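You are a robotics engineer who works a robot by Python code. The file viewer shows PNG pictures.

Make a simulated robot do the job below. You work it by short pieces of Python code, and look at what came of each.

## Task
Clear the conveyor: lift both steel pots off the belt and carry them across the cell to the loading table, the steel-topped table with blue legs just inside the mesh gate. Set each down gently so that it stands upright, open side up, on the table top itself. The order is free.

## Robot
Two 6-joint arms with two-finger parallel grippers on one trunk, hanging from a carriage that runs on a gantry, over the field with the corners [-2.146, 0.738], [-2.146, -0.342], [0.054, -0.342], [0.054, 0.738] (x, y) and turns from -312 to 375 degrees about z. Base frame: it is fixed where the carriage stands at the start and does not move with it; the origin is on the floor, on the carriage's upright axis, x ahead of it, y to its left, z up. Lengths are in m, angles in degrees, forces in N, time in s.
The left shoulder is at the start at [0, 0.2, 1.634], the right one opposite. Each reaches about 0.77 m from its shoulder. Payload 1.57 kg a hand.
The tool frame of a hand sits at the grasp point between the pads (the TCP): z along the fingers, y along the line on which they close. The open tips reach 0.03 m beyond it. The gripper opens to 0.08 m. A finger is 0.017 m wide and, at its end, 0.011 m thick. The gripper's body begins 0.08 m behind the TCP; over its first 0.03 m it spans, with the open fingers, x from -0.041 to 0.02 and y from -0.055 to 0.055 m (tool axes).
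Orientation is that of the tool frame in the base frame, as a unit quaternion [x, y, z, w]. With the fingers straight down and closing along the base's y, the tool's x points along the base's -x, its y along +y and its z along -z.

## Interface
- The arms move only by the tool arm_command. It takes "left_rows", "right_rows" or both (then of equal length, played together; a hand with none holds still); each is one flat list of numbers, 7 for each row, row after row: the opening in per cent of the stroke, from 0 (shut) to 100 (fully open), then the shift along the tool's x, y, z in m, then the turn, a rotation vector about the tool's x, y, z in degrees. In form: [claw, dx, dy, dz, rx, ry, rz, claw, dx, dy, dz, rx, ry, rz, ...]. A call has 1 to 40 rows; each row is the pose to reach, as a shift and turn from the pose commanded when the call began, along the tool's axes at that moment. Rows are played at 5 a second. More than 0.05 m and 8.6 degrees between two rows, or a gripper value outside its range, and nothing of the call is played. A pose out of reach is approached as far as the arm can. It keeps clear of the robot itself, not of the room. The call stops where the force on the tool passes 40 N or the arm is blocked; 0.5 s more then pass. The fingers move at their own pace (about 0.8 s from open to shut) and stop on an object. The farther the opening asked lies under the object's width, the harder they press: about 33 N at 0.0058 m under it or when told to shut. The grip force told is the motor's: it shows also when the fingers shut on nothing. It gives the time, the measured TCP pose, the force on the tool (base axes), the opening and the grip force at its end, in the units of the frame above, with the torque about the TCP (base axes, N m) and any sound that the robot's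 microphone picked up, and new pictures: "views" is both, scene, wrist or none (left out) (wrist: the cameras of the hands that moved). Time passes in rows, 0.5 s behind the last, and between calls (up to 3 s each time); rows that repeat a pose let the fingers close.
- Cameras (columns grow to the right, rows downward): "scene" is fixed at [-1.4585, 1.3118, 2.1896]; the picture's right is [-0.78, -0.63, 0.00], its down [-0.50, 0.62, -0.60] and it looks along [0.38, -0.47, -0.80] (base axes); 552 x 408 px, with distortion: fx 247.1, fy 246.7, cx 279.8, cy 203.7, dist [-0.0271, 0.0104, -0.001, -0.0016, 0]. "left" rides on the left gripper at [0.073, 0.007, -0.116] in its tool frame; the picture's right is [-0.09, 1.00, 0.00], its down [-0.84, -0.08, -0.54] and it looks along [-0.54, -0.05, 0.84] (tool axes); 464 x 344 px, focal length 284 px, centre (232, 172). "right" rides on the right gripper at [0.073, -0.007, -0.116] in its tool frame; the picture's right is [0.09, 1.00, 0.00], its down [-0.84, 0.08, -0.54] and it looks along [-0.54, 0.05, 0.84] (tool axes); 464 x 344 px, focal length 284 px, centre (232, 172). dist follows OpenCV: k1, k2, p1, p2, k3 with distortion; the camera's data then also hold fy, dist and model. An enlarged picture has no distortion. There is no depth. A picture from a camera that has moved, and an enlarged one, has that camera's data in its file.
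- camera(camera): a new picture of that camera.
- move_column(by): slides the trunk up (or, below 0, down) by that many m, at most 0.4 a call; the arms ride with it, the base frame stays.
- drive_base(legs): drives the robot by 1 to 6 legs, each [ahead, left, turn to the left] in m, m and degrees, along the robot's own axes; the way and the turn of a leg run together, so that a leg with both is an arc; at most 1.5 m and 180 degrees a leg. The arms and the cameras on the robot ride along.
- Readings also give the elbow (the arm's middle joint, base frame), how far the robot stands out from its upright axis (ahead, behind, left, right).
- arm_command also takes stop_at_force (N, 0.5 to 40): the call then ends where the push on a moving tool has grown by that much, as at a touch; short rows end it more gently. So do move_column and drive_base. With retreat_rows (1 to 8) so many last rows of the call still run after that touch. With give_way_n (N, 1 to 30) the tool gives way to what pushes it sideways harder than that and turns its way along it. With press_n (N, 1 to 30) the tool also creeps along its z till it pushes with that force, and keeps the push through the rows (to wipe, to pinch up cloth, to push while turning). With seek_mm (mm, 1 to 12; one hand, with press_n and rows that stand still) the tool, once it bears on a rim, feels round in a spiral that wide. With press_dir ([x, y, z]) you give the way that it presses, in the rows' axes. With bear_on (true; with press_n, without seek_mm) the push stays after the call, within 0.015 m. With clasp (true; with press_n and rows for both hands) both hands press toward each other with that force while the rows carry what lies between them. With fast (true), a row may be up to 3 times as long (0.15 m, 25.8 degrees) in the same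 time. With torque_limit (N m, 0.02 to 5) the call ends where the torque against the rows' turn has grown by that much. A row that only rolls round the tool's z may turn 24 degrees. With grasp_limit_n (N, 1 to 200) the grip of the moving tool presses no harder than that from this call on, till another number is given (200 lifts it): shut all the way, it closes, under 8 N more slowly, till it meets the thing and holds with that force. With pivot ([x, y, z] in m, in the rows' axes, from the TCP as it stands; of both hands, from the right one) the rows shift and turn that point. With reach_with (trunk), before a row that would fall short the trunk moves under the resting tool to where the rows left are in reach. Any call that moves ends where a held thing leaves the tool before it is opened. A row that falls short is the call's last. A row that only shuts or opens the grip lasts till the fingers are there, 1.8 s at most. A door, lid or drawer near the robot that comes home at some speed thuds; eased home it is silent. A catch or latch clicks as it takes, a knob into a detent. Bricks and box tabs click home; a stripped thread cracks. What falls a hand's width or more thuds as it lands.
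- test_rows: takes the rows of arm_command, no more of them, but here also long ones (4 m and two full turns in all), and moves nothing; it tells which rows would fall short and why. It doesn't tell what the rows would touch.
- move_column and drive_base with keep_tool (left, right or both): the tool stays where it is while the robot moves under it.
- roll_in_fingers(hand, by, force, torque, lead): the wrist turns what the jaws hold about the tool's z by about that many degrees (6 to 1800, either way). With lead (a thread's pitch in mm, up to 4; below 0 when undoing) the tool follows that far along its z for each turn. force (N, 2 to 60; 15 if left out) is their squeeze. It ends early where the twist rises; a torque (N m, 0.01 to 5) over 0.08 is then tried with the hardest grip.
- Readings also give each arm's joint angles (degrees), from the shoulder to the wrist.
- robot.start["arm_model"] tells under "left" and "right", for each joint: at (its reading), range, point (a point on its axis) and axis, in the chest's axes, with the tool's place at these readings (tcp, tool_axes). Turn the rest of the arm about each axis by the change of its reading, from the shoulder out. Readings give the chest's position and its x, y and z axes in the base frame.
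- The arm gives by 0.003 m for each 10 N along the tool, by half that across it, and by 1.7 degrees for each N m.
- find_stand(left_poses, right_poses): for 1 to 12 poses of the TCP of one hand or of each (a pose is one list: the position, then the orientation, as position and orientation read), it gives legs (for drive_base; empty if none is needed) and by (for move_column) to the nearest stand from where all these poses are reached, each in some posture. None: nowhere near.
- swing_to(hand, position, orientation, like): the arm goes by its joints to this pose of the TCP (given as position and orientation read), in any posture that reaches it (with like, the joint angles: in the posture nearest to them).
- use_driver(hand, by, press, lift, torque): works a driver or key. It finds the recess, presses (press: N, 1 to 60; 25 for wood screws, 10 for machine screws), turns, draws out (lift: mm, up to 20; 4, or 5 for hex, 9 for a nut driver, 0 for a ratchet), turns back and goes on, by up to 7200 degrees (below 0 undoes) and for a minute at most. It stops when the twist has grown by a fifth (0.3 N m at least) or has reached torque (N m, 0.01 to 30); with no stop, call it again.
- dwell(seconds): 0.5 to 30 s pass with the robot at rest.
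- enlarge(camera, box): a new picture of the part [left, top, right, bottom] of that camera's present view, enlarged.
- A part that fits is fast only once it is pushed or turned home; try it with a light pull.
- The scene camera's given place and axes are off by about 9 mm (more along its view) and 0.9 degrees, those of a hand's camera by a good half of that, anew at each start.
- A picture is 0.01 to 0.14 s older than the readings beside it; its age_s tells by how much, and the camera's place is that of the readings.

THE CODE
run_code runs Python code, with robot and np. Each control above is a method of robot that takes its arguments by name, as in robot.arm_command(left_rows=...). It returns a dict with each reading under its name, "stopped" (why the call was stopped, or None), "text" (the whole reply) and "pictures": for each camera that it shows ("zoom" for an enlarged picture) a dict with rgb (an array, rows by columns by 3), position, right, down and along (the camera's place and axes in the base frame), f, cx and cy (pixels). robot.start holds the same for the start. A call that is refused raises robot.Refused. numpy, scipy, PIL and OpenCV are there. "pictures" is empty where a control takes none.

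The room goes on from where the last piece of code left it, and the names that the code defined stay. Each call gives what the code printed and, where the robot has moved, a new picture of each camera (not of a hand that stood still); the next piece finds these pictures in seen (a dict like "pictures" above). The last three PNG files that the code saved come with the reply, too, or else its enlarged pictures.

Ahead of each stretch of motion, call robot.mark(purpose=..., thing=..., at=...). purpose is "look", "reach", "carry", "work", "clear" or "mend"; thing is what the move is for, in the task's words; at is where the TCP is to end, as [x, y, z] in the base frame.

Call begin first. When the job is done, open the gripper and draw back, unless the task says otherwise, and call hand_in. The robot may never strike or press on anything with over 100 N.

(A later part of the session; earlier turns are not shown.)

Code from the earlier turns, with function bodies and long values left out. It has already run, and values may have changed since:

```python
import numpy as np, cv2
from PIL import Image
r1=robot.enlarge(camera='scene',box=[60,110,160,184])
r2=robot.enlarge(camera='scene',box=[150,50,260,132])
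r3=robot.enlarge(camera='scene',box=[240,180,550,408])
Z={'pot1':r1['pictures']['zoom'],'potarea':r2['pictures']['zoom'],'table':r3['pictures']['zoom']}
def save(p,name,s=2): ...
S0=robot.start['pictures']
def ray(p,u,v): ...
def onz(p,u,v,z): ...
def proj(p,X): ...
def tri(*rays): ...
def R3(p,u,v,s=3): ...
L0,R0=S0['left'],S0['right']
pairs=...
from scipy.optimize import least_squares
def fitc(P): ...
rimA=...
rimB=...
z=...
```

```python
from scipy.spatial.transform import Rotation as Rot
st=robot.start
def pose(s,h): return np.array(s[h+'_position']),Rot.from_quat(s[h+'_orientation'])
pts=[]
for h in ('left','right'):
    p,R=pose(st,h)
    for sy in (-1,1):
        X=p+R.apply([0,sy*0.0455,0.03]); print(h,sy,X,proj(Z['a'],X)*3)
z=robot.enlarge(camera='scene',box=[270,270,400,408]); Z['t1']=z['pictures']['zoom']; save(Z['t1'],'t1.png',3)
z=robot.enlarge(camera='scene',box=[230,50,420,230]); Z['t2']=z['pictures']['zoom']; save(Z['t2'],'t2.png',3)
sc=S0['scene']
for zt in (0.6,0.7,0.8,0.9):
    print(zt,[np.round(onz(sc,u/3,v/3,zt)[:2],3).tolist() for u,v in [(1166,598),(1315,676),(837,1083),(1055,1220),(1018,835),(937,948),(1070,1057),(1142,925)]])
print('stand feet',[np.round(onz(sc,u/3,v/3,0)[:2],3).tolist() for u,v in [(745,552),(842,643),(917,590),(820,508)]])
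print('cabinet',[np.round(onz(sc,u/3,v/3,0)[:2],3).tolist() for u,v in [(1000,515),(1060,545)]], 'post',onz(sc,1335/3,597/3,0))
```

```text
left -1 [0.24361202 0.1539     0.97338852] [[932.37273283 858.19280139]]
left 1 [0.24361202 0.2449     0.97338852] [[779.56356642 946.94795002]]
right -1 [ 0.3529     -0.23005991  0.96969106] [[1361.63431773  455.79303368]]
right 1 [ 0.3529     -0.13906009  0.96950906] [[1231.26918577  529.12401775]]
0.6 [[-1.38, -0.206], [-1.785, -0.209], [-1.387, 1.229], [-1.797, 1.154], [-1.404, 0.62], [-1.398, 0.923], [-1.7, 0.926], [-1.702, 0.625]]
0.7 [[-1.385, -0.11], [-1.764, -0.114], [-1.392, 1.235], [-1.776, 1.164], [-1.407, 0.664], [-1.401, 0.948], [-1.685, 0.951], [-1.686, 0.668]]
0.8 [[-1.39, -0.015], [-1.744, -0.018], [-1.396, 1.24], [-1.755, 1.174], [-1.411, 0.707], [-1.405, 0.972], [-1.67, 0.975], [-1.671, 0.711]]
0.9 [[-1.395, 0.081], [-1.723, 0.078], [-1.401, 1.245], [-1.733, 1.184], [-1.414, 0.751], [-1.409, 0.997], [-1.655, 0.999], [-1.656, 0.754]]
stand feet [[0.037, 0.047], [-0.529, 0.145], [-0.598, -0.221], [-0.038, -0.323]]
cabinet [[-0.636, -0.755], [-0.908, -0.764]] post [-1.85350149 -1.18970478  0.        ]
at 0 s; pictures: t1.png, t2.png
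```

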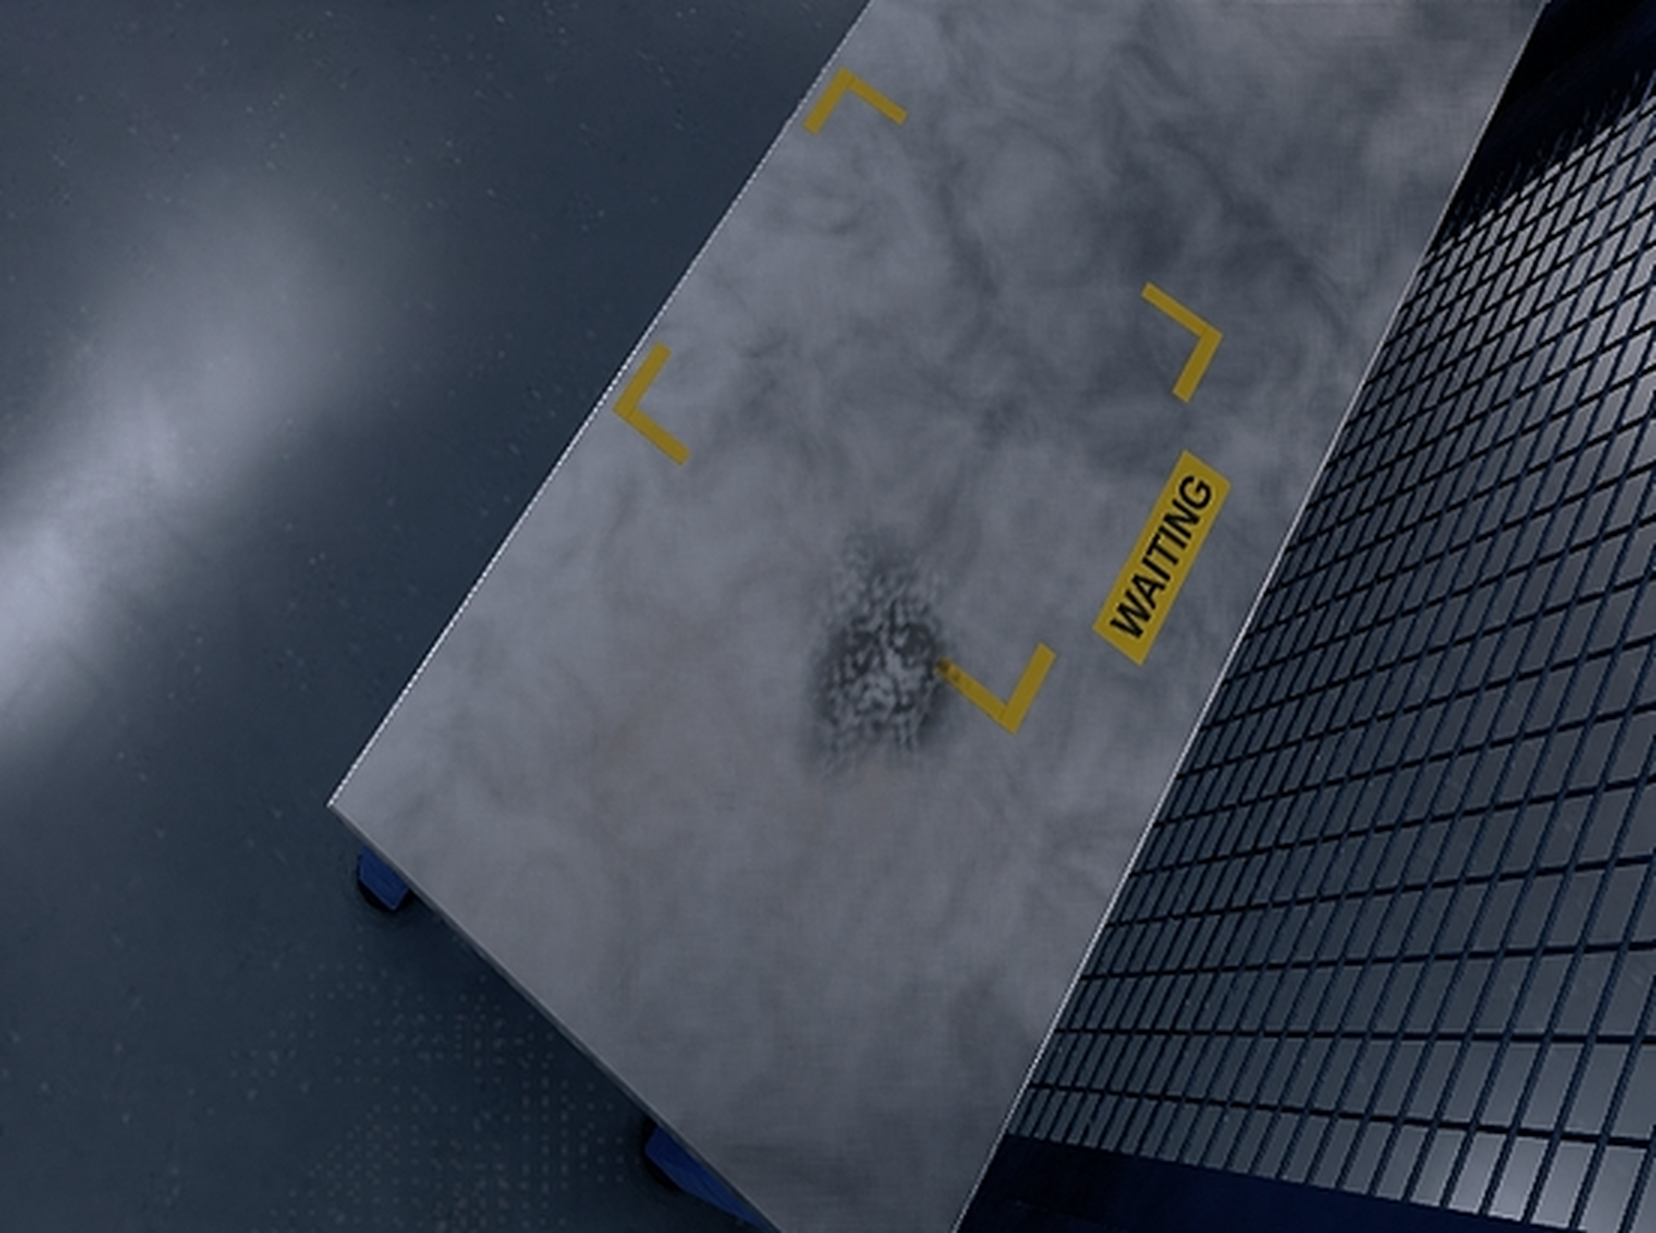

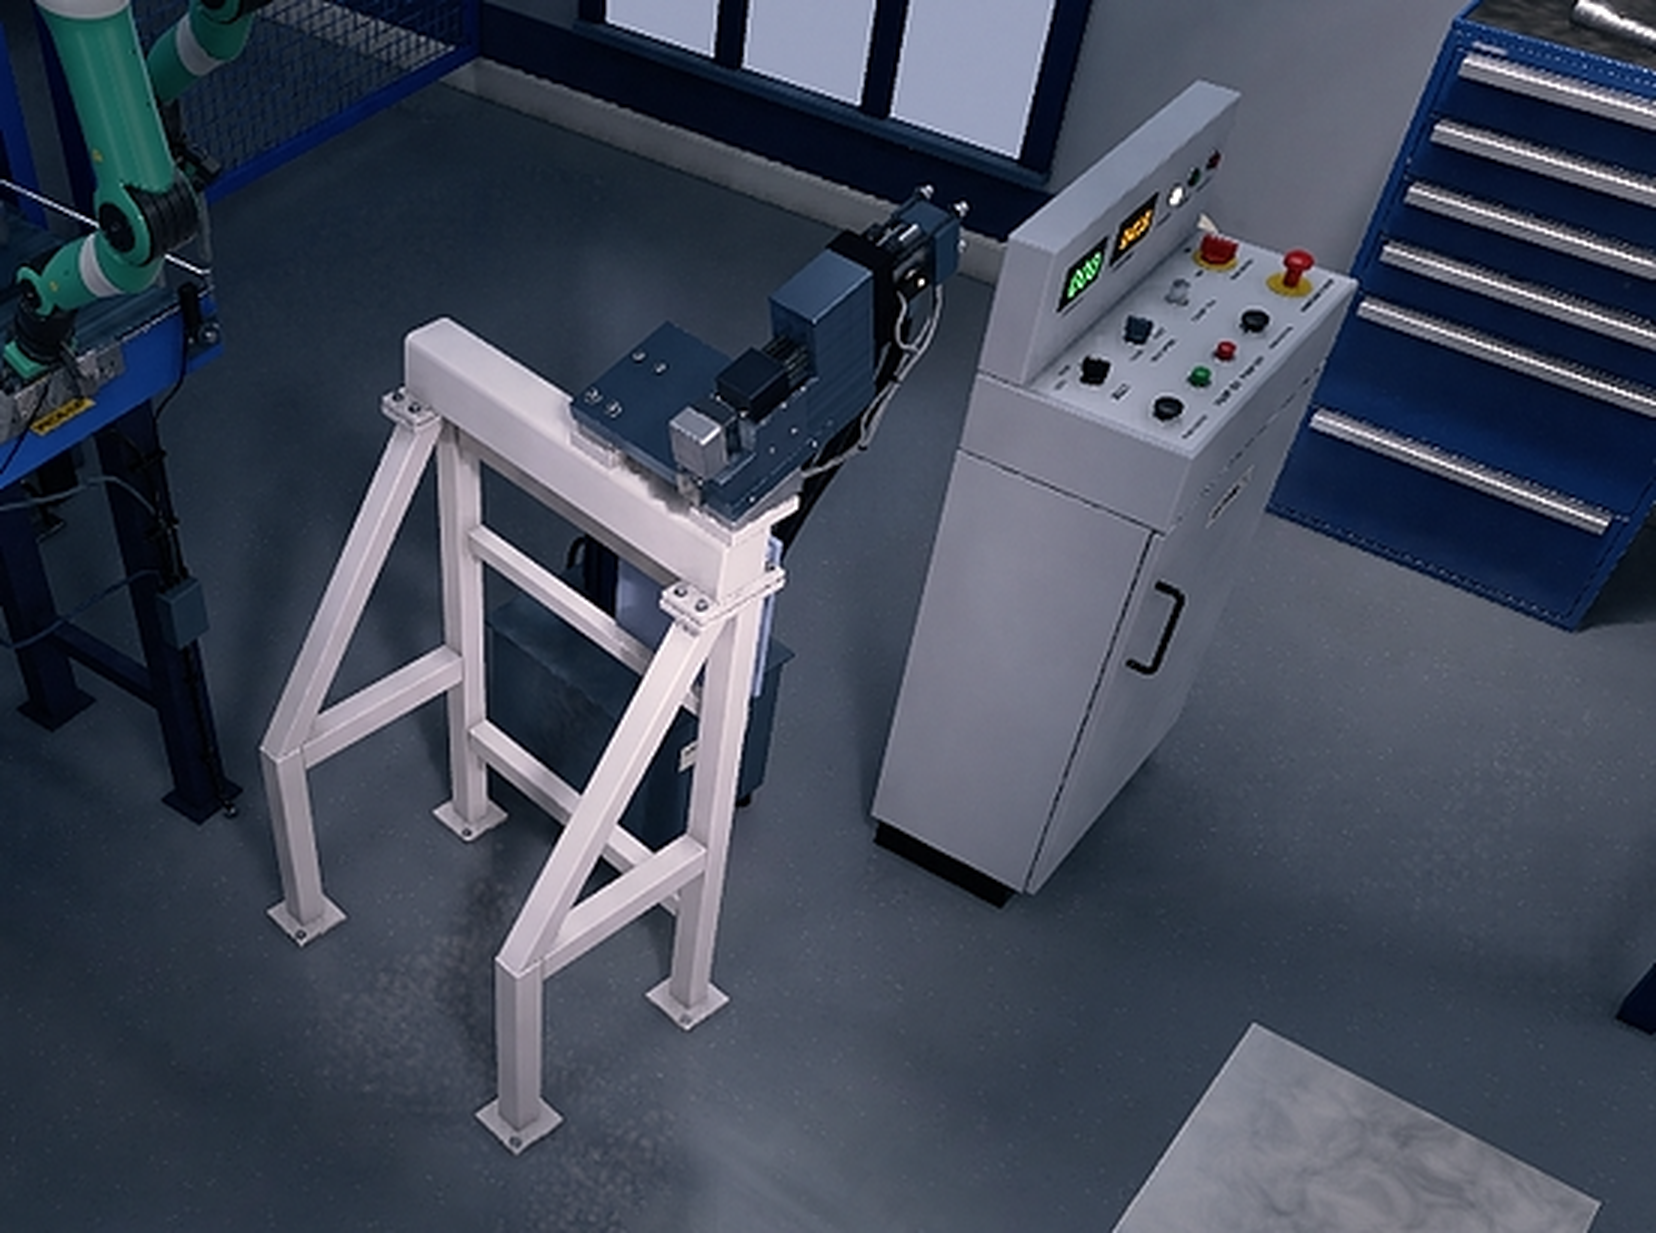

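```python
# scene correction (rotation only) from finger tips
obs=[]
for h,sy,uv in [('right',-1,(1360,482)),('right',1,(1235,555)),('left',1,(787,980)),('left',-1,(935,892))]:
    p,R=pose(st,h); obs.append((p+R.apply([0,sy*0.0455,0.03]),np.array(uv)/3))
def corr(p,rv):
    q=dict(p); R=Rot.from_rotvec(rv)
    for k in ('right','down','along'): q[k]=R.apply(p[k])
    return q
s=least_squares(lambda rv: np.concatenate([proj(corr(Z['a'],rv),X)[0]-uv for X,uv in obs]+[rv*100]),np.zeros(3))
RV=s.x; print(np.degrees(RV),s.fun)
Za,Zb=corr(Z['a'],RV),corr(Z['b'],RV); sc=corr(S0['scene'],RV)
for z in (1.03,1.04,1.05,1.06):
    a=fitc([onz(Za,u/3,v/3,z) for u,v in rimA])[0]; b=fitc([onz(Zb,u/3,v/3,z) for u,v in rimB])[0]
    d=a[:2]-L0['position'][:2]
    print(z,a,b,'tangent',np.degrees(np.arctan2(d[1],d[0])+np.arcsin(a[2]/np.linalg.norm(d))))
for n,a,p,b in pairs[4:]:
    print(n,*tri(R3(Za,*a),R3(p,*b)))
print('fence foot',[np.round(onz(corr(Z['t1'],RV),u/3,v/3,0.1),3) for u,v in [(1010,1140),(1580,1228)]])
print('left floor things',[np.round(onz(sc,u/3,v/3,0),3) for u,v in [(160,920),(100,840),(480,670),(100,1220),(0,1020)]])
print('belt edge',[np.round(onz(sc,u/3,v/3,0.92),3) for u,v in [(0,688),(350,490),(540,375)]])
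# kinematics
AM=st['arm_model']
def fk(h,q):
    m=AM[h]; R=Rot.identity(); t=np.zeros(3)
    for i in range(7):
        ax=np.array(m['axis'][i]);
        if not ax.any(): continue
        Ri=Rot.from_rotvec(ax/np.linalg.norm(ax)*np.radians(q[i]-m['at'][i])); pi=np.array(m['point'][i])
        t=t+R.apply(pi-Ri.apply(pi)); R=R*Ri
    return t+R.apply(m['tcp']), R*Rot.from_matrix(np.array(m['tool_axes']).T)
def toolR(yaw,alpha): return Rot.from_euler('z',yaw,degrees=True)*Rot.from_euler('y',180-alpha,degrees=True)
def ik(h,p,R,q0=(0,45,0,30,0,-50,0)):
    idx=[0,1,3,4,5,6]
    def full(x):
        q=np.zeros(7); q[idx]=x; return q
    def f(x):
        a,b=fk(h,full(x)); return np.concatenate([(a-p)*1000,np.degrees((b*R.inv()).as_rotvec())*4])
    s=least_squares(f,np.array(q0,float)[idx]); return np.round(full(s.x),1),np.round(np.linalg.norm(s.fun),2)
for al in (15,18,20,22,25):
    for r in (0.49,0.51,0.53):
        for z in (1.105,1.12):
            print(al,r,z,*ik('left',np.array([r,0.1996,z-1.634]),toolR(0,al)))
```

```text
[ 0.23962816 -0.54697182 -0.33040504] [ 0.42690559  0.24323512 -0.97699586  0.82121129 -0.29149041 -0.18061895
  0.82780595 -0.95800384  0.41823004 -0.95464591 -0.57666558]
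1.03 [ 0.71545784 -0.03145152  0.11270322] [0.50293218 0.98664007 0.11276342] tangent -11.48709945139555
1.04 [ 0.69671036 -0.01986777  0.11173131] [0.48601745 0.98944414 0.11179099] tangent -10.873901360196
1.05 [ 0.67796288 -0.00828402  0.11075939] [0.46910272 0.99224821 0.11081855] tangent -10.217285540637134
1.06 [0.6592154  0.00329973 0.10978748] [0.45218799 0.99505228 0.10984612] tangent -9.512544178635608
sensor top [ 0.34779534 -0.1842177   0.95254137] [4.59291353734438e-05, 4.592913537369919e-05]
shaft [ 0.33482073 -0.2035547   0.87367591] [0.0007417497452227126, 0.0007417497452225283]
bolt r/R [ 0.34537254 -0.01861211  0.89809916] [0.0008303667525772157, 0.0008303667525772939]
post top [ 0.3544729  -0.23182078  0.95152754] [0.0007437188682006701, 0.0007437188682005523]
fence foot [array([-1.884,  1.059,  0.1  ]), array([-2.24 ,  0.841,  0.1  ])]
left floor things [array([0.42 , 2.111, 0.   ]), array([0.813, 2.126, 0.   ]), array([0.415, 1.025, 0.   ]), array([-0.176,  2.483,  0.   ]), array([0.485, 2.486, 0.   ])]
belt edge [array([0.365, 1.785, 0.92 ]), array([0.336, 1.031, 0.92 ]), array([0.341, 0.443, 0.92 ])]
15 0.49 1.105 [  0.   38.3   0.   36.2  -0.  -59.6  -0. ] 0.0
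15 0.49 1.12 [  0.   36.1   0.   44.5  -0.  -65.6   0. ] 0.0
15 0.51 1.105 [  0.   48.9   0.   14.4  -0.  -47.5  -0. ] 5.64
15 0.51 1.12 [  0.   46.4   0.   23.6  -0.  -55.   -0. ] 0.0
15 0.53 1.105 [  0.   49.5   0.   14.4  -0.  -46.3  -0. ] 19.67
15 0.53 1.12 [  0.   51.    0.   14.4  -0.  -48.7  -0. ] 12.65
18 0.49 1.105 [  0.   34.3   0.   43.2  -0.  -59.5   0. ] 0.0
18 0.49 1.12 [  0.   32.6   0.   50.1  -0.  -64.7   0. ] 0.0
18 0.51 1.105 [  0.   45.6   0.   20.1  -0.  -47.7  -0. ] 0.0
18 0.51 1.12 [  0.   40.1   0.   35.7  -0.  -57.9  -0. ] 0.0
18 0.53 1.105 [  0.   48.8   0.   14.4  -0.  -43.5  -0. ] 13.58
18 0.53 1.12 [  0.   50.4   0.   14.4  -0.  -45.9  -0. ] 6.32
20 0.49 1.105 [  0.   32.    0.   46.8  -0.  -58.8   0. ] 0.0
20 0.49 1.12 [  0.   30.6   0.   53.1  -0.  -63.7   0. ] 0.0
20 0.51 1.105 [  0.   40.5   0.   30.4  -0.  -50.8  -0. ] 0.0
20 0.51 1.12 [  0.   37.3   0.   40.6  -0.  -57.9  -0. ] 0.0
20 0.53 1.105 [  0.   48.3   0.   14.4  -0.  -41.5  -0. ] 9.7
20 0.53 1.12 [  0.   49.9   0.   14.4  -0.  -44.   -0. ] 2.26
22 0.49 1.105 [  0.   30.    0.   49.8  -0.  -57.8   0. ] 0.0
22 0.49 1.12 [  0.   28.7   0.   55.8  -0.  -62.5   0. ] 0.0
22 0.51 1.105 [  0.   37.3   0.   35.9  -0.  -51.2  -0. ] 0.0
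22 0.51 1.12 [  0.   34.9   0.   44.5  -0.  -57.4  -0. ] 0.0
22 0.53 1.105 [  0.   47.8   0.   14.4  -0.  -39.5  -0. ] 5.97
22 0.53 1.12 [  0.   45.1   0.   24.   -0.  -47.1  -0. ] 0.0
25 0.49 1.105 [  0.   27.2   0.   53.4  -0.  -55.7   0. ] 0.0
25 0.49 1.12 [  0.   26.1   0.   59.1  -0.  -60.2   0. ] 0.0
25 0.51 1.105 [  0.   33.7   0.   41.7  -0.  -50.4  -0. ] 0.0
25 0.51 1.12 [  0.   31.8   0.   49.   -0.  -55.9   0. ] 0.0
25 0.53 1.105 [  0.   46.9   0.   14.4  -0.  -36.2  -0. ] 0.72
25 0.53 1.12 [  0.   39.5   0.   34.3  -0.  -48.8  -0. ] 0.0
at 0 s; pictures: none, as the robot has not moved
```

```python
def ease(n,a=0.25):
    t=(np.arange(200)+.5)/200; v=np.minimum(1,np.minimum(t,1-t)/a+0.15); c=np.concatenate([[0],np.cumsum(v)]); c/=c[-1]
    return np.interp(np.arange(1,n+1)/n,np.linspace(0,1,201),c)
def rows(p0,R0,poses,claw):
    out=[]
    for i,(p,R) in enumerate(poses):
        c=claw[i] if hasattr(claw,'__len__') else claw
        out+= [float(c),*map(float,R0.inv().apply(p-p0)),*map(float,np.degrees((R0.inv()*R).as_rotvec()))]
    return out
def chest(s): return np.array(s['chest position']),Rot.from_matrix(np.array(s['chest axes']).T)
RR,ZH,AL=0.515,1.115,20
tg={'left':(np.array([RR*np.cos(np.radians(35)),0.1996+RR*np.sin(np.radians(35)),ZH-1.634]),toolR(35,AL)),
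    'right':(np.array([RR,-0.1996,ZH-1.634]),toolR(0,AL))}
cp,cR=chest(st); RW={}
for h in tg:
    q1,e=ik(h,*tg[h]); q0=np.array(st[h+'_joint angles']); print(h,q1,e)
    P=[]
    for t in ease(13):
        p,R=fk(h,q0+(q1-q0)*t); P.append((cp+cR.apply(p),cR*R))
    print(np.round([p for p,_ in P],3).tolist(), np.round(np.linalg.norm(np.diff([p for p,_ in P],axis=0),axis=1).max(),3))
    RW[h]=rows(*pose(st,h),P,100)
t=robot.test_rows(left_rows=RW['left'],right_rows=RW['right']); print(t['text'])
def leg(a,b):
    th=np.radians(b[2]-a[2]); d=Rot.from_euler('z',-a[2],degrees=True).apply([b[0]-a[0],b[1]-a[1],0])[:2]
    if abs(th)<1e-6: return [float(d[0]),float(d[1]),0.]
    V=np.array([[np.sin(th),np.cos(th)-1],[1-np.cos(th),np.sin(th)]])/th
    v=np.linalg.solve(V,d); return [float(v[0]),float(v[1]),float(np.degrees(th))]
def arc(a,l,n=20):
    out=[]
    for t in np.linspace(0,1,n+1)[1:]:
        th=np.radians(l[2])*t
        V=np.eye(2) if abs(th)<1e-9 else np.array([[np.sin(th),np.cos(th)-1],[1-np.cos(th),np.sin(th)]])/th
        d=Rot.from_euler('z',a[2],degrees=True).apply([*(V@np.array(l[:2])*t),0])
        out.append([a[0]+d[0],a[1]+d[1],a[2]+l[2]*t])
    return np.array(out)
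l=leg([0.0004,-0.002,0.1],[0.05,-0.069,-35]); print(l, arc([0,0,0],l,5))
```

```text
left [ 35.   40.5   0.   32.9  -0.  -53.4  -0. ] 0.0
[[0.239, 0.204, 0.998], [0.256, 0.213, 0.997], [0.282, 0.229, 0.996], [0.309, 0.25, 0.998], [0.334, 0.274, 1.003], [0.357, 0.301, 1.012], [0.377, 0.33, 1.023], [0.394, 0.362, 1.037], [0.407, 0.396, 1.054], [0.417, 0.43, 1.073], [0.421, 0.462, 1.093], [0.422, 0.484, 1.107], [0.422, 0.495, 1.115]] 0.041
right [ -0.   40.5   0.   32.9   0.  -53.4  -0. ] 0.0
[[0.357, -0.185, 1.002], [0.367, -0.186, 1.008], [0.382, -0.186, 1.016], [0.398, -0.187, 1.025], [0.414, -0.189, 1.035], [0.43, -0.19, 1.046], [0.445, -0.191, 1.057], [0.46, -0.193, 1.068], [0.475, -0.194, 1.08], [0.49, -0.196, 1.092], [0.502, -0.198, 1.103], [0.511, -0.199, 1.111], [0.515, -0.2, 1.115]] 0.019
every row is in reach
[0.06847461329285356, -0.04981824126523569, -35.1] [[ 1.30510640e-02 -1.07766549e-02 -7.02000000e+00]
 [ 2.46872139e-02 -2.30675694e-02 -1.40400000e+01]
 [ 3.47339900e-02 -3.66884670e-02 -2.10600000e+01]
 [ 4.30407620e-02 -5.14351310e-02 -2.80800000e+01]
 [ 4.94829875e-02 -6.70864662e-02 -3.51000000e+01]]
at 0 s; pictures: scene
```

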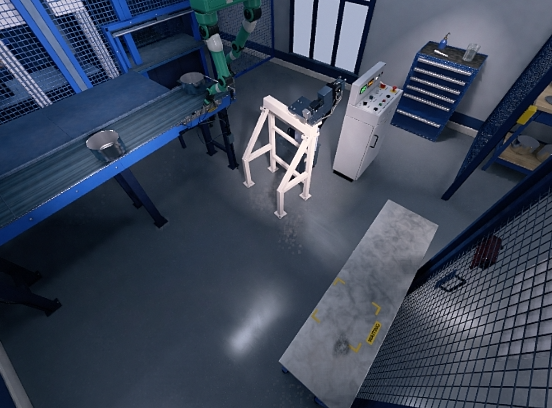

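```python
h='left'; q1,e=ik(h,*tg[h]); q0=np.array(st[h+'_joint angles']); P=[]
for t in ease(13):
    q=q0+(q1-q0)*t; q[3]+=5*np.sin(np.pi*t)
    p,R=fk(h,q); P.append((cp+cR.apply(p),cR*R))
print(np.round([p for p,_ in P],3).tolist())
RW[h]=rows(*pose(st,h),P,100)
t=robot.test_rows(left_rows=RW['left'],right_rows=RW['right']); print(t['text'])
if 'every row is in reach' in t['text']:
    robot.mark(purpose='reach',thing='steel pot at the end of the belt',at=[0.68,0.095,1.115])
    s=robot.arm_command(left_rows=RW['left'],right_rows=RW['right']); print(s['text'])
```

```text
[[0.241, 0.204, 1.001], [0.264, 0.213, 1.004], [0.297, 0.231, 1.01], [0.33, 0.253, 1.018], [0.359, 0.279, 1.028], [0.383, 0.308, 1.038], [0.403, 0.339, 1.05], [0.417, 0.371, 1.061], [0.425, 0.404, 1.073], [0.429, 0.437, 1.087], [0.427, 0.466, 1.1], [0.424, 0.485, 1.11], [0.422, 0.495, 1.115]]
every row is in reach
time: 3.4
left_position: [0.4199, 0.4964, 1.113]
left_orientation: [-0.295, 0.94, 0.053, 0.166]
left_force: [0.2, -0.1, 0.4]
left_ft_torque: [0.02, -0.01, 0.01]
left_width: 0.08
left_gripper_force: 0.1
left_joint angles: [35.1, 40.2, 0.0, 33.3, 0.1, -53.5, -0.5]
left_elbow: [0.1801, 0.3258, 1.4215]
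right_position: [0.5137, -0.2, 1.1156]
right_orientation: [-0.002, 0.985, 0.0, 0.172]
right_force: [-0.8, -0.5, 0.2]
right_ft_torque: [0.02, 0.0, -0.01]
right_width: 0.08
right_gripper_force: 0.0
right_joint angles: [0.1, 40.3, 0.0, 33.4, 0.0, -53.9, -0.2]
right_elbow: [0.2185, -0.2003, 1.4238]
left joints allow a turn about the tool's z of: [170.0, -170.0]
right joints allow a turn about the tool's z of: [170.0, -170.0]
trunk travel left (down, up): [-0.634, 0.002]
robot x, y, heading: [0.0004, -0.0021, 0.1]
stands out: [0.532, 0.094, 0.547, 0.263]
chest position: [0.0003, -0.0001, 1.6339]
chest axes: [[1.0, 0.0, 0.0], [0.0, 1.0, 0.0], [0.0, 0.0, 1.0]]
at 3 s; pictures: scene, right, left
```

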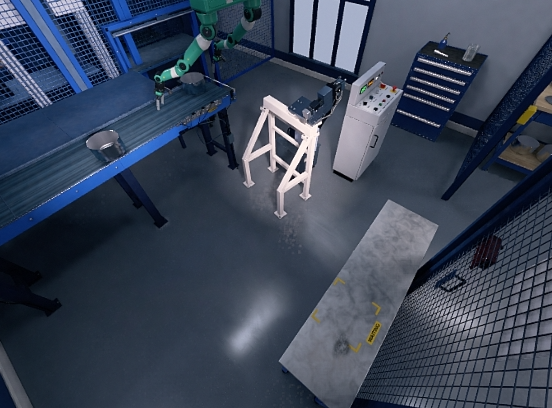

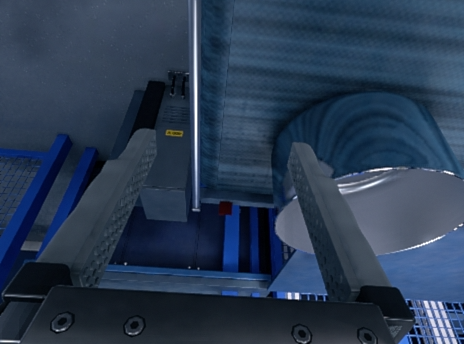

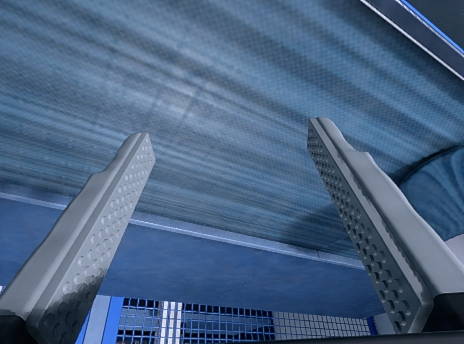

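```python
S1=dict(seen); s1=s
z=robot.enlarge(camera='right',box=[250,80,464,270]); Z['r1']=z['pictures']['zoom']; save(Z['r1'],'r1.png',3)
z=robot.enlarge(camera='scene',box=[145,55,225,115]); Z['s1']=z['pictures']['zoom']; save(Z['s1'],'s1.png',3)
for h in ('left','right'):
    p,R=pose(s1,h)
    for sy in (-1,1):
        X=p+R.apply([0,sy*0.0455,0.03]); print(h,sy,X,proj(corr(Z['s1'],RV),X)*3, proj(S1[h],X))
```

```text
left -1 [0.45432514 0.46498835 1.08474282] [[ 374.91029608 1004.88064998]] [[154.78978441 146.49779698]]
left 1 [0.4023068  0.53965473 1.08489737] [[ 293.53232253 1133.38551449]] [[312.86669583 133.13745917]]
right -1 [ 0.5240464  -0.24547899  1.08740668] [[1549.68285126  290.07308357]] [[151.18149592 133.91891867]]
right 1 [ 0.5236878  -0.15447972  1.08734406] [[1406.65716676  363.44278246]] [[308.82306018 146.75898012]]
at 3 s; pictures: r1.png, s1.png
```

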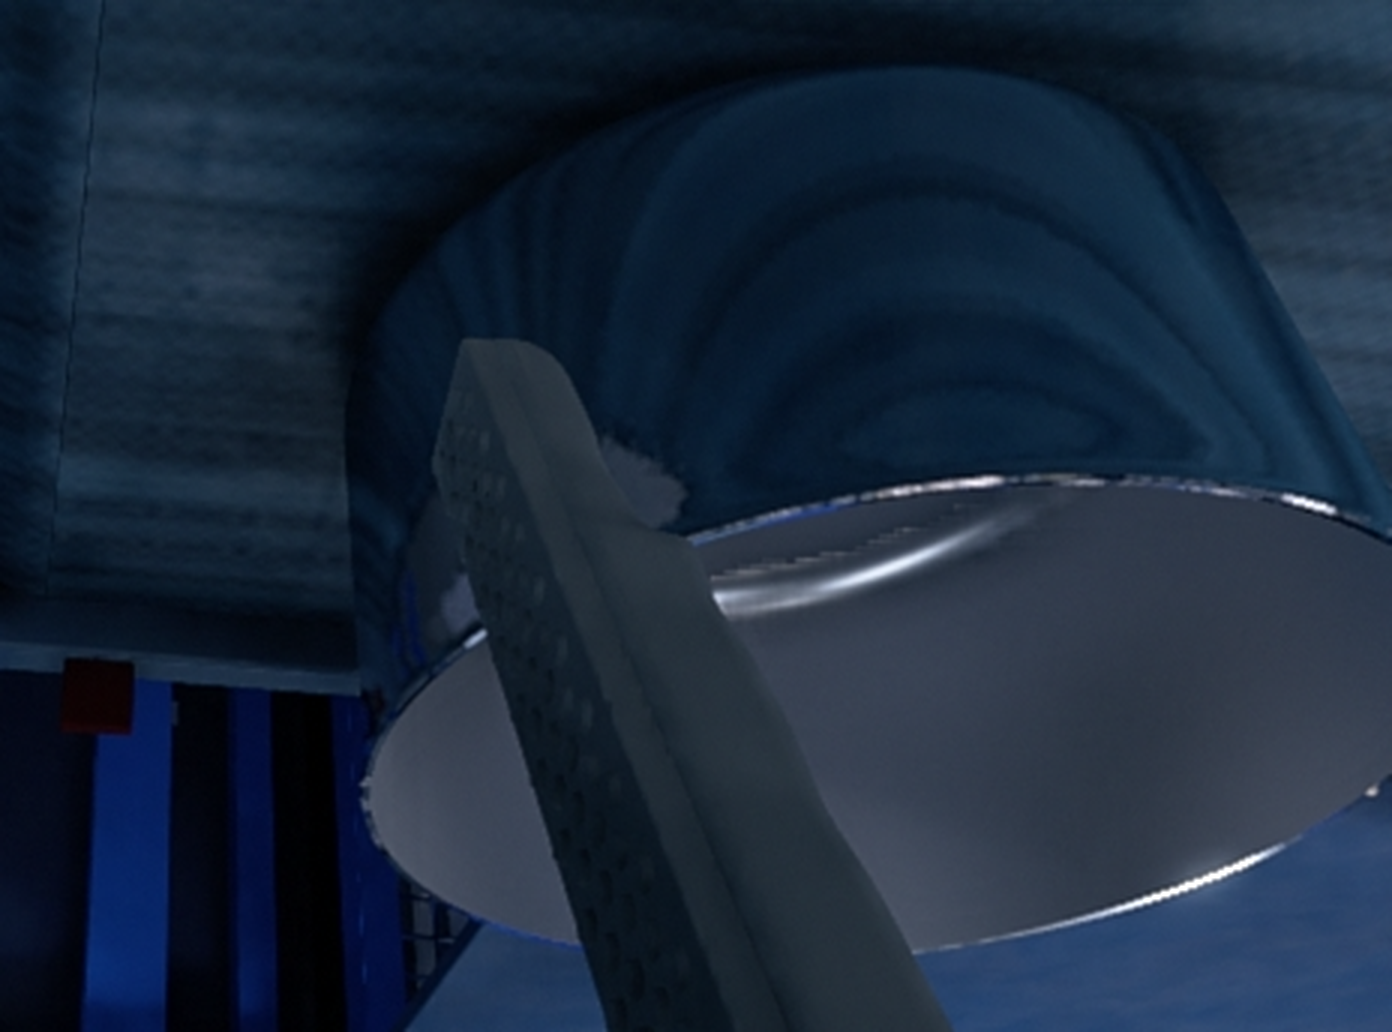

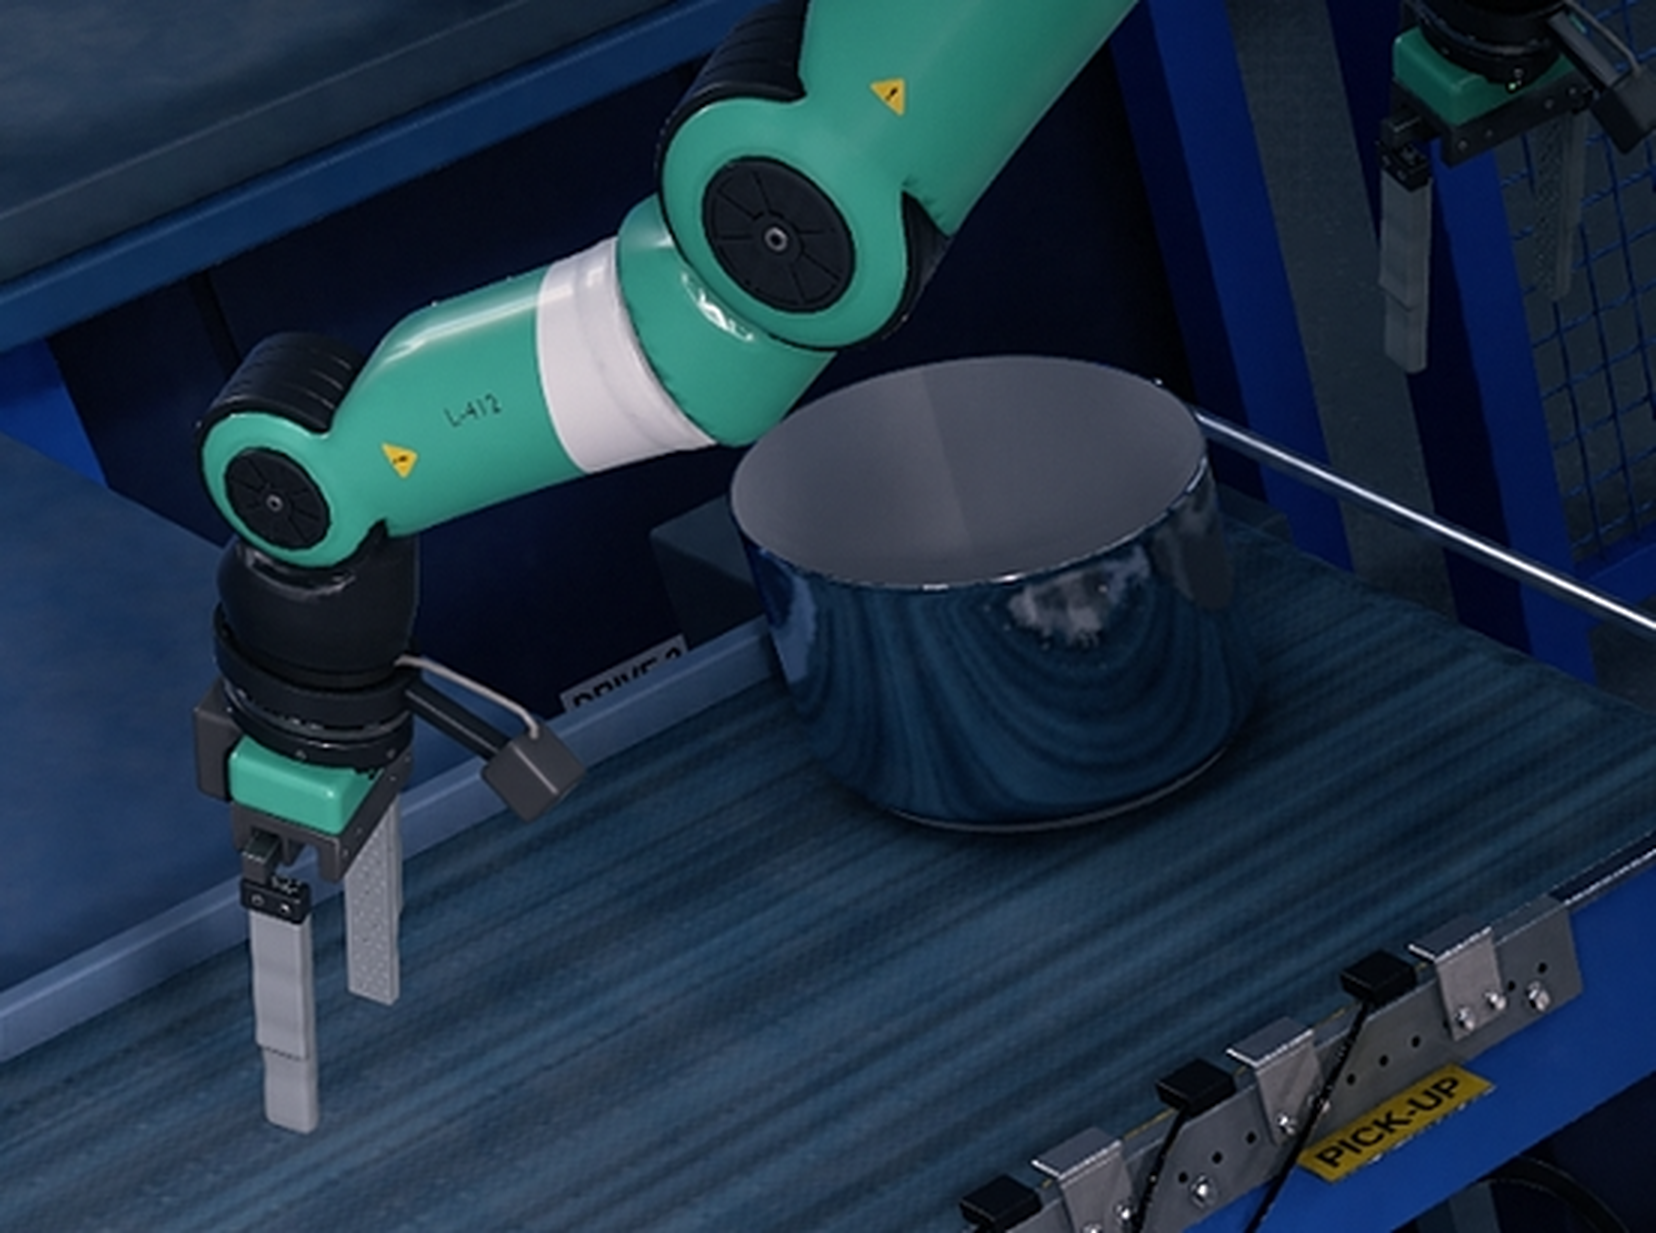

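```python
OBS=[(Z['a'],X,uv) for X,uv in obs]
for h,sy,uv in [('right',-1,(1558,293)),('right',1,(1407,362)),('left',1,(292,1122)),('left',-1,(377,995))]:
    p,R=pose(s1,h); OBS.append((Z['s1'],p+R.apply([0,sy*0.0455,0.03]),np.array(uv)/3))
s_=least_squares(lambda rv: np.concatenate([proj(corr(P_,rv),X)[0]-uv for P_,X,uv in OBS]+[rv*60]),np.zeros(3))
RV=s_.x; print(np.degrees(RV),np.round(s_.fun,1))
Za,Zb=corr(Z['a'],RV),corr(Z['b'],RV); sc=corr(S0['scene'],RV)
rimAr=[(364,795),(385,728),(430,675),(475,638),(720,532),(800,508),(900,490),(1000,481),(1100,481),(1200,488),(1300,502),(1380,530),(1372,792),(1280,848),(1180,888),(1060,922),(930,950),(560,942),(470,915),(400,868)]
for z in (1.035,1.04,1.045,1.05,1.055,1.06):
    print(z,fitc([onz(Z['r1'],u/3,v/3,z) for u,v in rimAr]),fitc([onz(Za,u/3,v/3,z) for u,v in rimA])[0],fitc([onz(Zb,u/3,v/3,z) for u,v in rimB])[0])
botr=[(380,305),(470,205),(600,128),(750,80),(900,65),(1030,80),(1130,120)]
bots=[(480,628),(540,642),(620,645),(700,630),(780,590)]
for z in (0.90,0.91,0.92,0.93,0.94):
    print(z,fitc([onz(Z['r1'],u/3,v/3,z) for u,v in botr]))
```

```text
[-0.02076253 -0.35159993 -0.13576635] [ 1.3  0.8 -0.3  1.1 -0.6 -1.   0.7 -1.4 -1.1 -0.9  1.4  0.2 -0.1  0.8
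 -1.   0.5 -0.  -0.4 -0.1]
1.035 (array([ 0.70461337, -0.0193897 ,  0.11076714]), np.float64(0.0014933801996882962)) [ 0.70415726 -0.02212396  0.11202042] [0.48286684 0.99077637 0.11151714]
1.04 (array([ 0.69559731, -0.02502216,  0.10743279]), np.float64(0.0014484259481641198)) [ 0.69479186 -0.0163474   0.11153532] [0.47445975 0.99216656 0.11103421]
1.045 (array([ 0.68658126, -0.03065462,  0.10409844]), np.float64(0.0014034716961630472)) [ 0.68542646 -0.01057084  0.11105021] [0.46605265 0.99355675 0.11055129]
1.05 (array([ 0.6775652 , -0.03628708,  0.10076409]), np.float64(0.0013585174444370324)) [ 0.67606107 -0.00479427  0.11056511] [0.45764555 0.99494695 0.11006836]
1.055 (array([ 0.66854915, -0.04191954,  0.09742974]), np.float64(0.001313563192709824)) [0.66669567 0.00098229 0.11008   ] [0.44923846 0.99633714 0.10958544]
1.06 (array([ 0.65953309, -0.047552  ,  0.09409539]), np.float64(0.0012686089409632978)) [0.65733028 0.00675885 0.1095949 ] [0.44083136 0.99772734 0.10910251]
0.9 (array([ 0.7270139 , -0.00731223,  0.11695852]), np.float64(0.0004052918603497796))
0.91 (array([ 0.71632264, -0.01392757,  0.11307414]), np.float64(0.0003918314862437905))
0.92 (array([ 0.70563137, -0.0205429 ,  0.10918977]), np.float64(0.000378371112072895))
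0.93 (array([ 0.69494011, -0.02715824,  0.10530539]), np.float64(0.0003649107380835903))
0.94 (array([ 0.68424885, -0.03377358,  0.10142102]), np.float64(0.0003514503639817784))
at 3 s; pictures: none, as the robot has not moved
```

```python
for zt in (0.9,1.0,1.1,1.2): print(zt,np.round(onz(sc,805/3,290/3,zt),3),np.round(onz(sc,975/3,265/3,zt),3))
l=leg(s1['robot x, y, heading'],[0.052,-0.023,-40]); print(l, arc(s1['robot x, y, heading'],l,5))
robot.mark(purpose='reach',thing='steel pot at the end of the belt',at=[0.694,0.089,1.113])
s2=robot.drive_base(legs=[l]); print(s2['text'])
```

```text
0.9 [ 0.06  -0.393  0.9  ] [-0.287 -0.873  0.9  ]
1.0 [-0.058 -0.261  1.   ] [-0.378 -0.703  1.   ]
1.1 [-0.176 -0.128  1.1  ] [-0.469 -0.534  1.1  ]
1.2 [-0.293  0.004  1.2  ] [-0.56  -0.365  1.2  ]
[0.05678650957639501, -0.0020821231442376535, -40.1] [[ 1.16932460e-02 -3.28893199e-03 -7.92000000e+00]
 [ 2.27101592e-02 -6.04185524e-03 -1.59400000e+01]
 [ 3.32352363e-02 -1.03049194e-02 -2.39600000e+01]
 [ 4.30625947e-02 -1.59947341e-02 -3.19800000e+01]
 [ 5.20000000e-02 -2.30000000e-02 -4.00000000e+01]]
time: 5.7
left_position: [0.6923, 0.0919, 1.1148]
left_orientation: [0.043, 0.984, -0.006, 0.174]
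left_force: [0.5, -0.7, 0.1]
left_ft_torque: [0.02, -0.01, 0.0]
left_width: 0.08
left_gripper_force: 0.0
left_joint angles: [35.1, 40.2, 0.0, 33.4, 0.0, -53.5, -0.4]
left_elbow: [0.4007, 0.1137, 1.4246]
right_position: [0.3202, -0.5038, 1.1152]
right_orientation: [0.334, 0.927, -0.059, 0.162]
right_force: [0.8, 0.4, -0.1]
right_ft_torque: [0.02, 0.01, -0.02]
right_width: 0.08
right_gripper_force: 0.1
right_joint angles: [0.1, 40.3, 0.0, 33.4, 0.1, -53.9, -0.2]
right_elbow: [0.0946, -0.3189, 1.4233]
trunk travel left (down, up): [-0.634, 0.002]
robot x, y, heading: [0.0532, -0.0244, -39.8]
stands out: [0.532, 0.094, 0.547, 0.263]
chest position: [0.0528, -0.0212, 1.6342]
chest axes: [[0.7693, -0.6388, 0.0], [0.6388, 0.7693, 0.0], [0.0, 0.0, 1.0]]
at 6 s; pictures: scene, right, left
```

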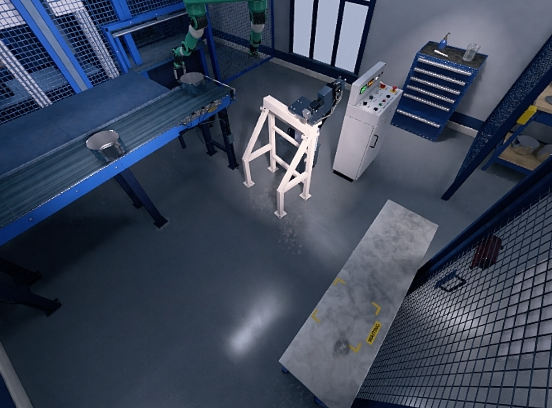

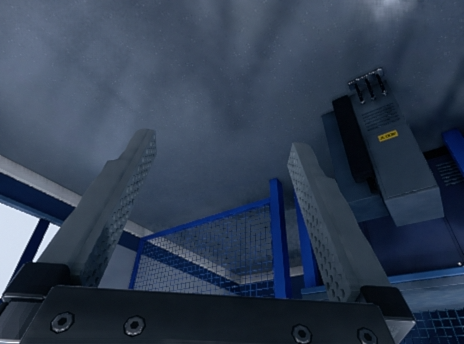

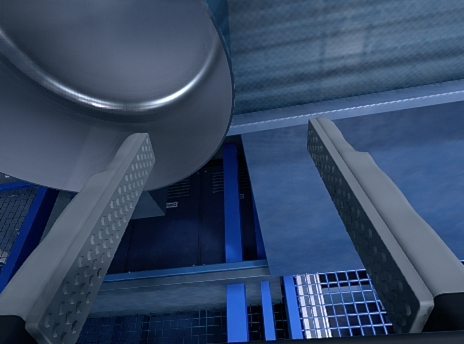

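```python
S2=dict(seen)
def circ(c,r,z,n=120):
    a=np.linspace(0,2*np.pi,n,endpoint=False); return np.stack([c[0]+r*np.cos(a),c[1]+r*np.sin(a),np.full(n,z)],1)
def overlay(p,Xs,name,s=3,gain=1.3):
    im=cv2.resize(np.clip(p['rgb']*gain,0,255).astype(np.uint8),None,fx=s,fy=s,interpolation=cv2.INTER_CUBIC)
    for X in Xs:
        X=np.atleast_2d(X); X=X[(X-p['position'])@p['along']>0.02]
        if len(X):
            for u,v in proj(p,X):
                if abs(u)<3000 and abs(v)<3000: cv2.circle(im,(int(u*s),int(v*s)),2,(255,0,0),-1)
    Image.fromarray(im).save(name)
z=robot.enlarge(camera='left',box=[0,0,280,208]); Z['l2']=z['pictures']['zoom']
overlay(Z['l2'],[circ((0.70,-0.02),0.11,1.037)],'l2.png')
```

```text
at 6 s; pictures: l2.png
```

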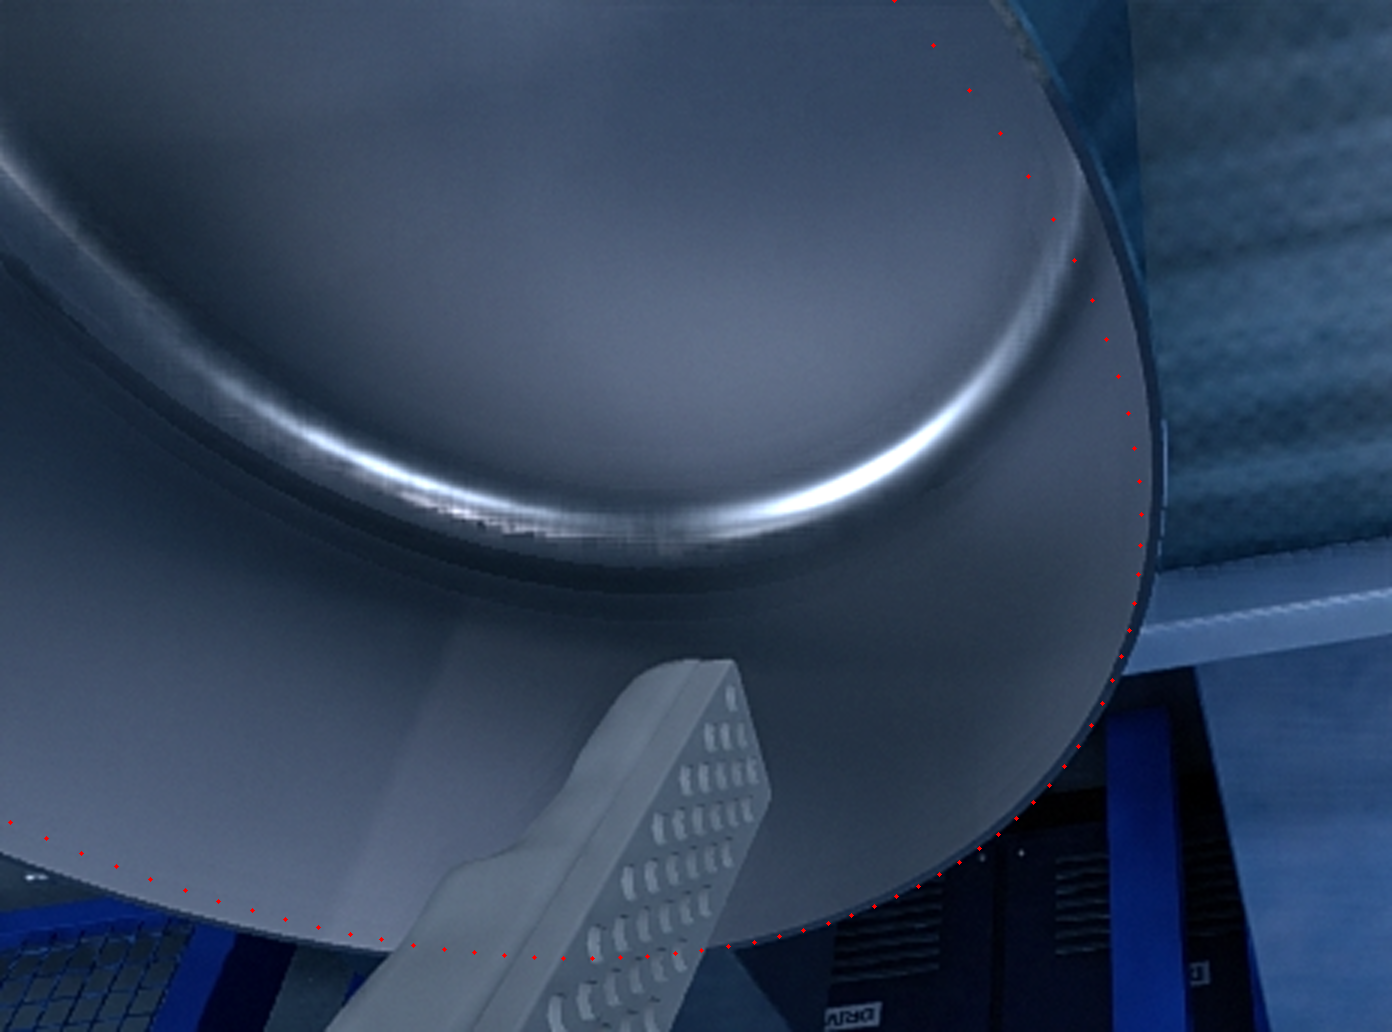

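```python
rimAl=[(1000,0),(1045,80),(1090,170),(1125,265),(1150,360),(1160,470),(1150,580),(1120,670),(1075,752),(1000,828),(900,888),(800,928),(720,946),(380,950),(280,935),(150,903),(0,856)]
for z in (1.035,1.04,1.045,1.05):
    print(z,fitc([onz(Z['l2'],u/3,v/3,z) for u,v in rimAl]))
p,R=pose(s2,'left')
for X in ([0.0085,-0.04,0.03],[-0.0085,-0.04,0.03]): print(proj(Z['l2'],p+R.apply(X))*3)
for X in ([0.0085,0.04,0.03],[-0.0085,0.04,0.03]): print(proj(L0,pose(st,'left')[0]+pose(st,'left')[1].apply(X))*3)
for X in ([0.0085,-0.04,0.03],[-0.0085,-0.04,0.03]): print(proj(L0,pose(st,'left')[0]+pose(st,'left')[1].apply(X))*3)
p,R=pose(s1,'right')
for X in ([0.0085,0.04,0.03],[-0.0085,0.04,0.03]): print('R',proj(Z['r1'],p+R.apply(X))*3)
```

```text
1.035 (array([ 0.69104728, -0.02773785,  0.12183917]), np.float64(0.000937922293677354))
1.04 (array([ 0.68784803, -0.02362869,  0.11814259]), np.float64(0.0009094659121036963))
1.045 (array([ 0.68464878, -0.01951953,  0.11444601]), np.float64(0.0008810095313519922))
1.05 (array([ 0.68144953, -0.01541037,  0.11074944]), np.float64(0.000852553150566232))
[[793.6087247  653.29924738]]
[[826.0316789  782.88146911]]
[[903.40948709 367.43470751]]
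[[900.06119922 448.74837806]]
[[476.01210673 404.41641129]]
[[495.73428023 481.87756269]]
R [[516.64471951 286.3006887 ]]
R [[481.96214    426.98938449]]
at 6 s; pictures: none, as the robot has not moved
```

```python
def hc(p,x):
    q=dict(p); B=np.stack([p['right'],p['down'],p['along']],1)
    q['position']=p['position']+B@x[:3]; B2=B@Rot.from_rotvec(x[3:]).as_matrix()
    q['right'],q['down'],q['along']=B2.T; return q
def scn(p,x):
    q=corr(p,x[3:]); q['position']=p['position']+x[:3]; return q
tipsL=[(Z['l2'],s2,(1,-1),(735,660)),(Z['l2'],s2,(-1,-1),(770,795)),(L0,st,(1,1),(928,358)),(L0,st,(-1,1),(922,442))]
tipsR=[(Z['r1'],s1,(1,1),(463,340)),(Z['r1'],s1,(-1,1),(435,470)),(R0,st,(1,-1),(468,392)),(R0,st,(-1,-1),(472,460))]
def res(x):
    xl,xr,xs=x[:6],x[6:12],x[12:18]; cx,cy,cz,r,w=x[18:23]; o=[]
    for T,h,xx in ((tipsL,'left',xl),(tipsR,'right',xr)):
        for P_,s_,(a,b),uv in T:
            p,R=pose(s_,h); o+=list((proj(hc(P_,xx),p+R.apply([a*w,b*0.04,0.03]))[0]-np.array(uv)/3)/P_['f']/0.005)
        o+=list(xx[:3]/[0.004,0.004,0.012])+list(xx[3:]/0.007)
    for P_,X,uv in OBS: o+=list((proj(scn(P_,xs),X)[0]-uv)/1.5)
    o+=list(xs[:3]/0.01)+list(xs[3:]/0.012)
    for P_,pts,sg in ((hc(Z['l2'],xl),rimAl,0.001),(hc(Z['r1'],xr),rimAr,0.0015),(scn(Z['a'],xs),rimA,0.0015)):
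        o+=[(np.linalg.norm(onz(P_,u/3,v/3,cz)[:2]-[cx,cy])-r)/sg for u,v in pts]
    o.append((w-0.0085)/0.001)
    return np.array(o)
f=least_squares(res,np.r_[np.zeros(18),0.7,-0.02,1.038,0.11,0.0085],x_scale=0.01)
XL,XR,XS=f.x[:6],f.x[6:12],f.x[12:18]
print(np.round(XL,4),np.round(XR,4),np.round(XS,4),np.round(f.x[18:],4),np.abs(f.fun).max(),f.cost)
print(np.sqrt(np.diag(np.linalg.inv(f.jac.T@f.jac)))[18:])
CA=f.x[18:20]; ZR,RP=f.x[20:22]
print('B',fitc([onz(scn(Z['b'],XS),u/3,v/3,ZR) for u,v in rimB]))
p,R=pose(s2,'left'); d=p[:2]-CA; print(np.linalg.norm(d),np.degrees(np.arctan2(d[1],d[0])), R.apply([0,1,0]))
for z in (0.90,0.91,0.92,0.93):
    print(z,fitc([onz(hc(Z['r1'],XR),u/3,v/3,z) for u,v in botr]))
```

```text
[ 0.0012 -0.0025  0.0196 -0.0044 -0.0024  0.0054] [ 0.0043 -0.0051 -0.0049 -0.0067  0.0012 -0.0038] [ 0.0072 -0.0001  0.0159 -0.0009  0.0025 -0.0013] [ 0.6959 -0.0163  1.0366  0.1107  0.0079] 1.6337828053259875 15.35647529707287
[0.00141528 0.00055833 0.00106416 0.00031742 0.00029402]
B (array([0.47656413, 0.99273497, 0.11048705]), np.float64(0.0009890173295183657))
0.10824811537932964 91.90339905870128 [0.08667586 0.99623157 0.00315468]
0.9 (array([ 0.72060865, -0.00297303,  0.11663349]), np.float64(0.00035762675741066174))
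0.91 (array([ 0.70984215, -0.00964043,  0.11274432]), np.float64(0.0003457016319814016))
0.92 (array([ 0.69907566, -0.01630783,  0.10885516]), np.float64(0.0003337765065841297))
0.93 (array([ 0.68830917, -0.02297523,  0.104966  ]), np.float64(0.00032185138121117174))
at 6 s; pictures: none, as the robot has not moved
```

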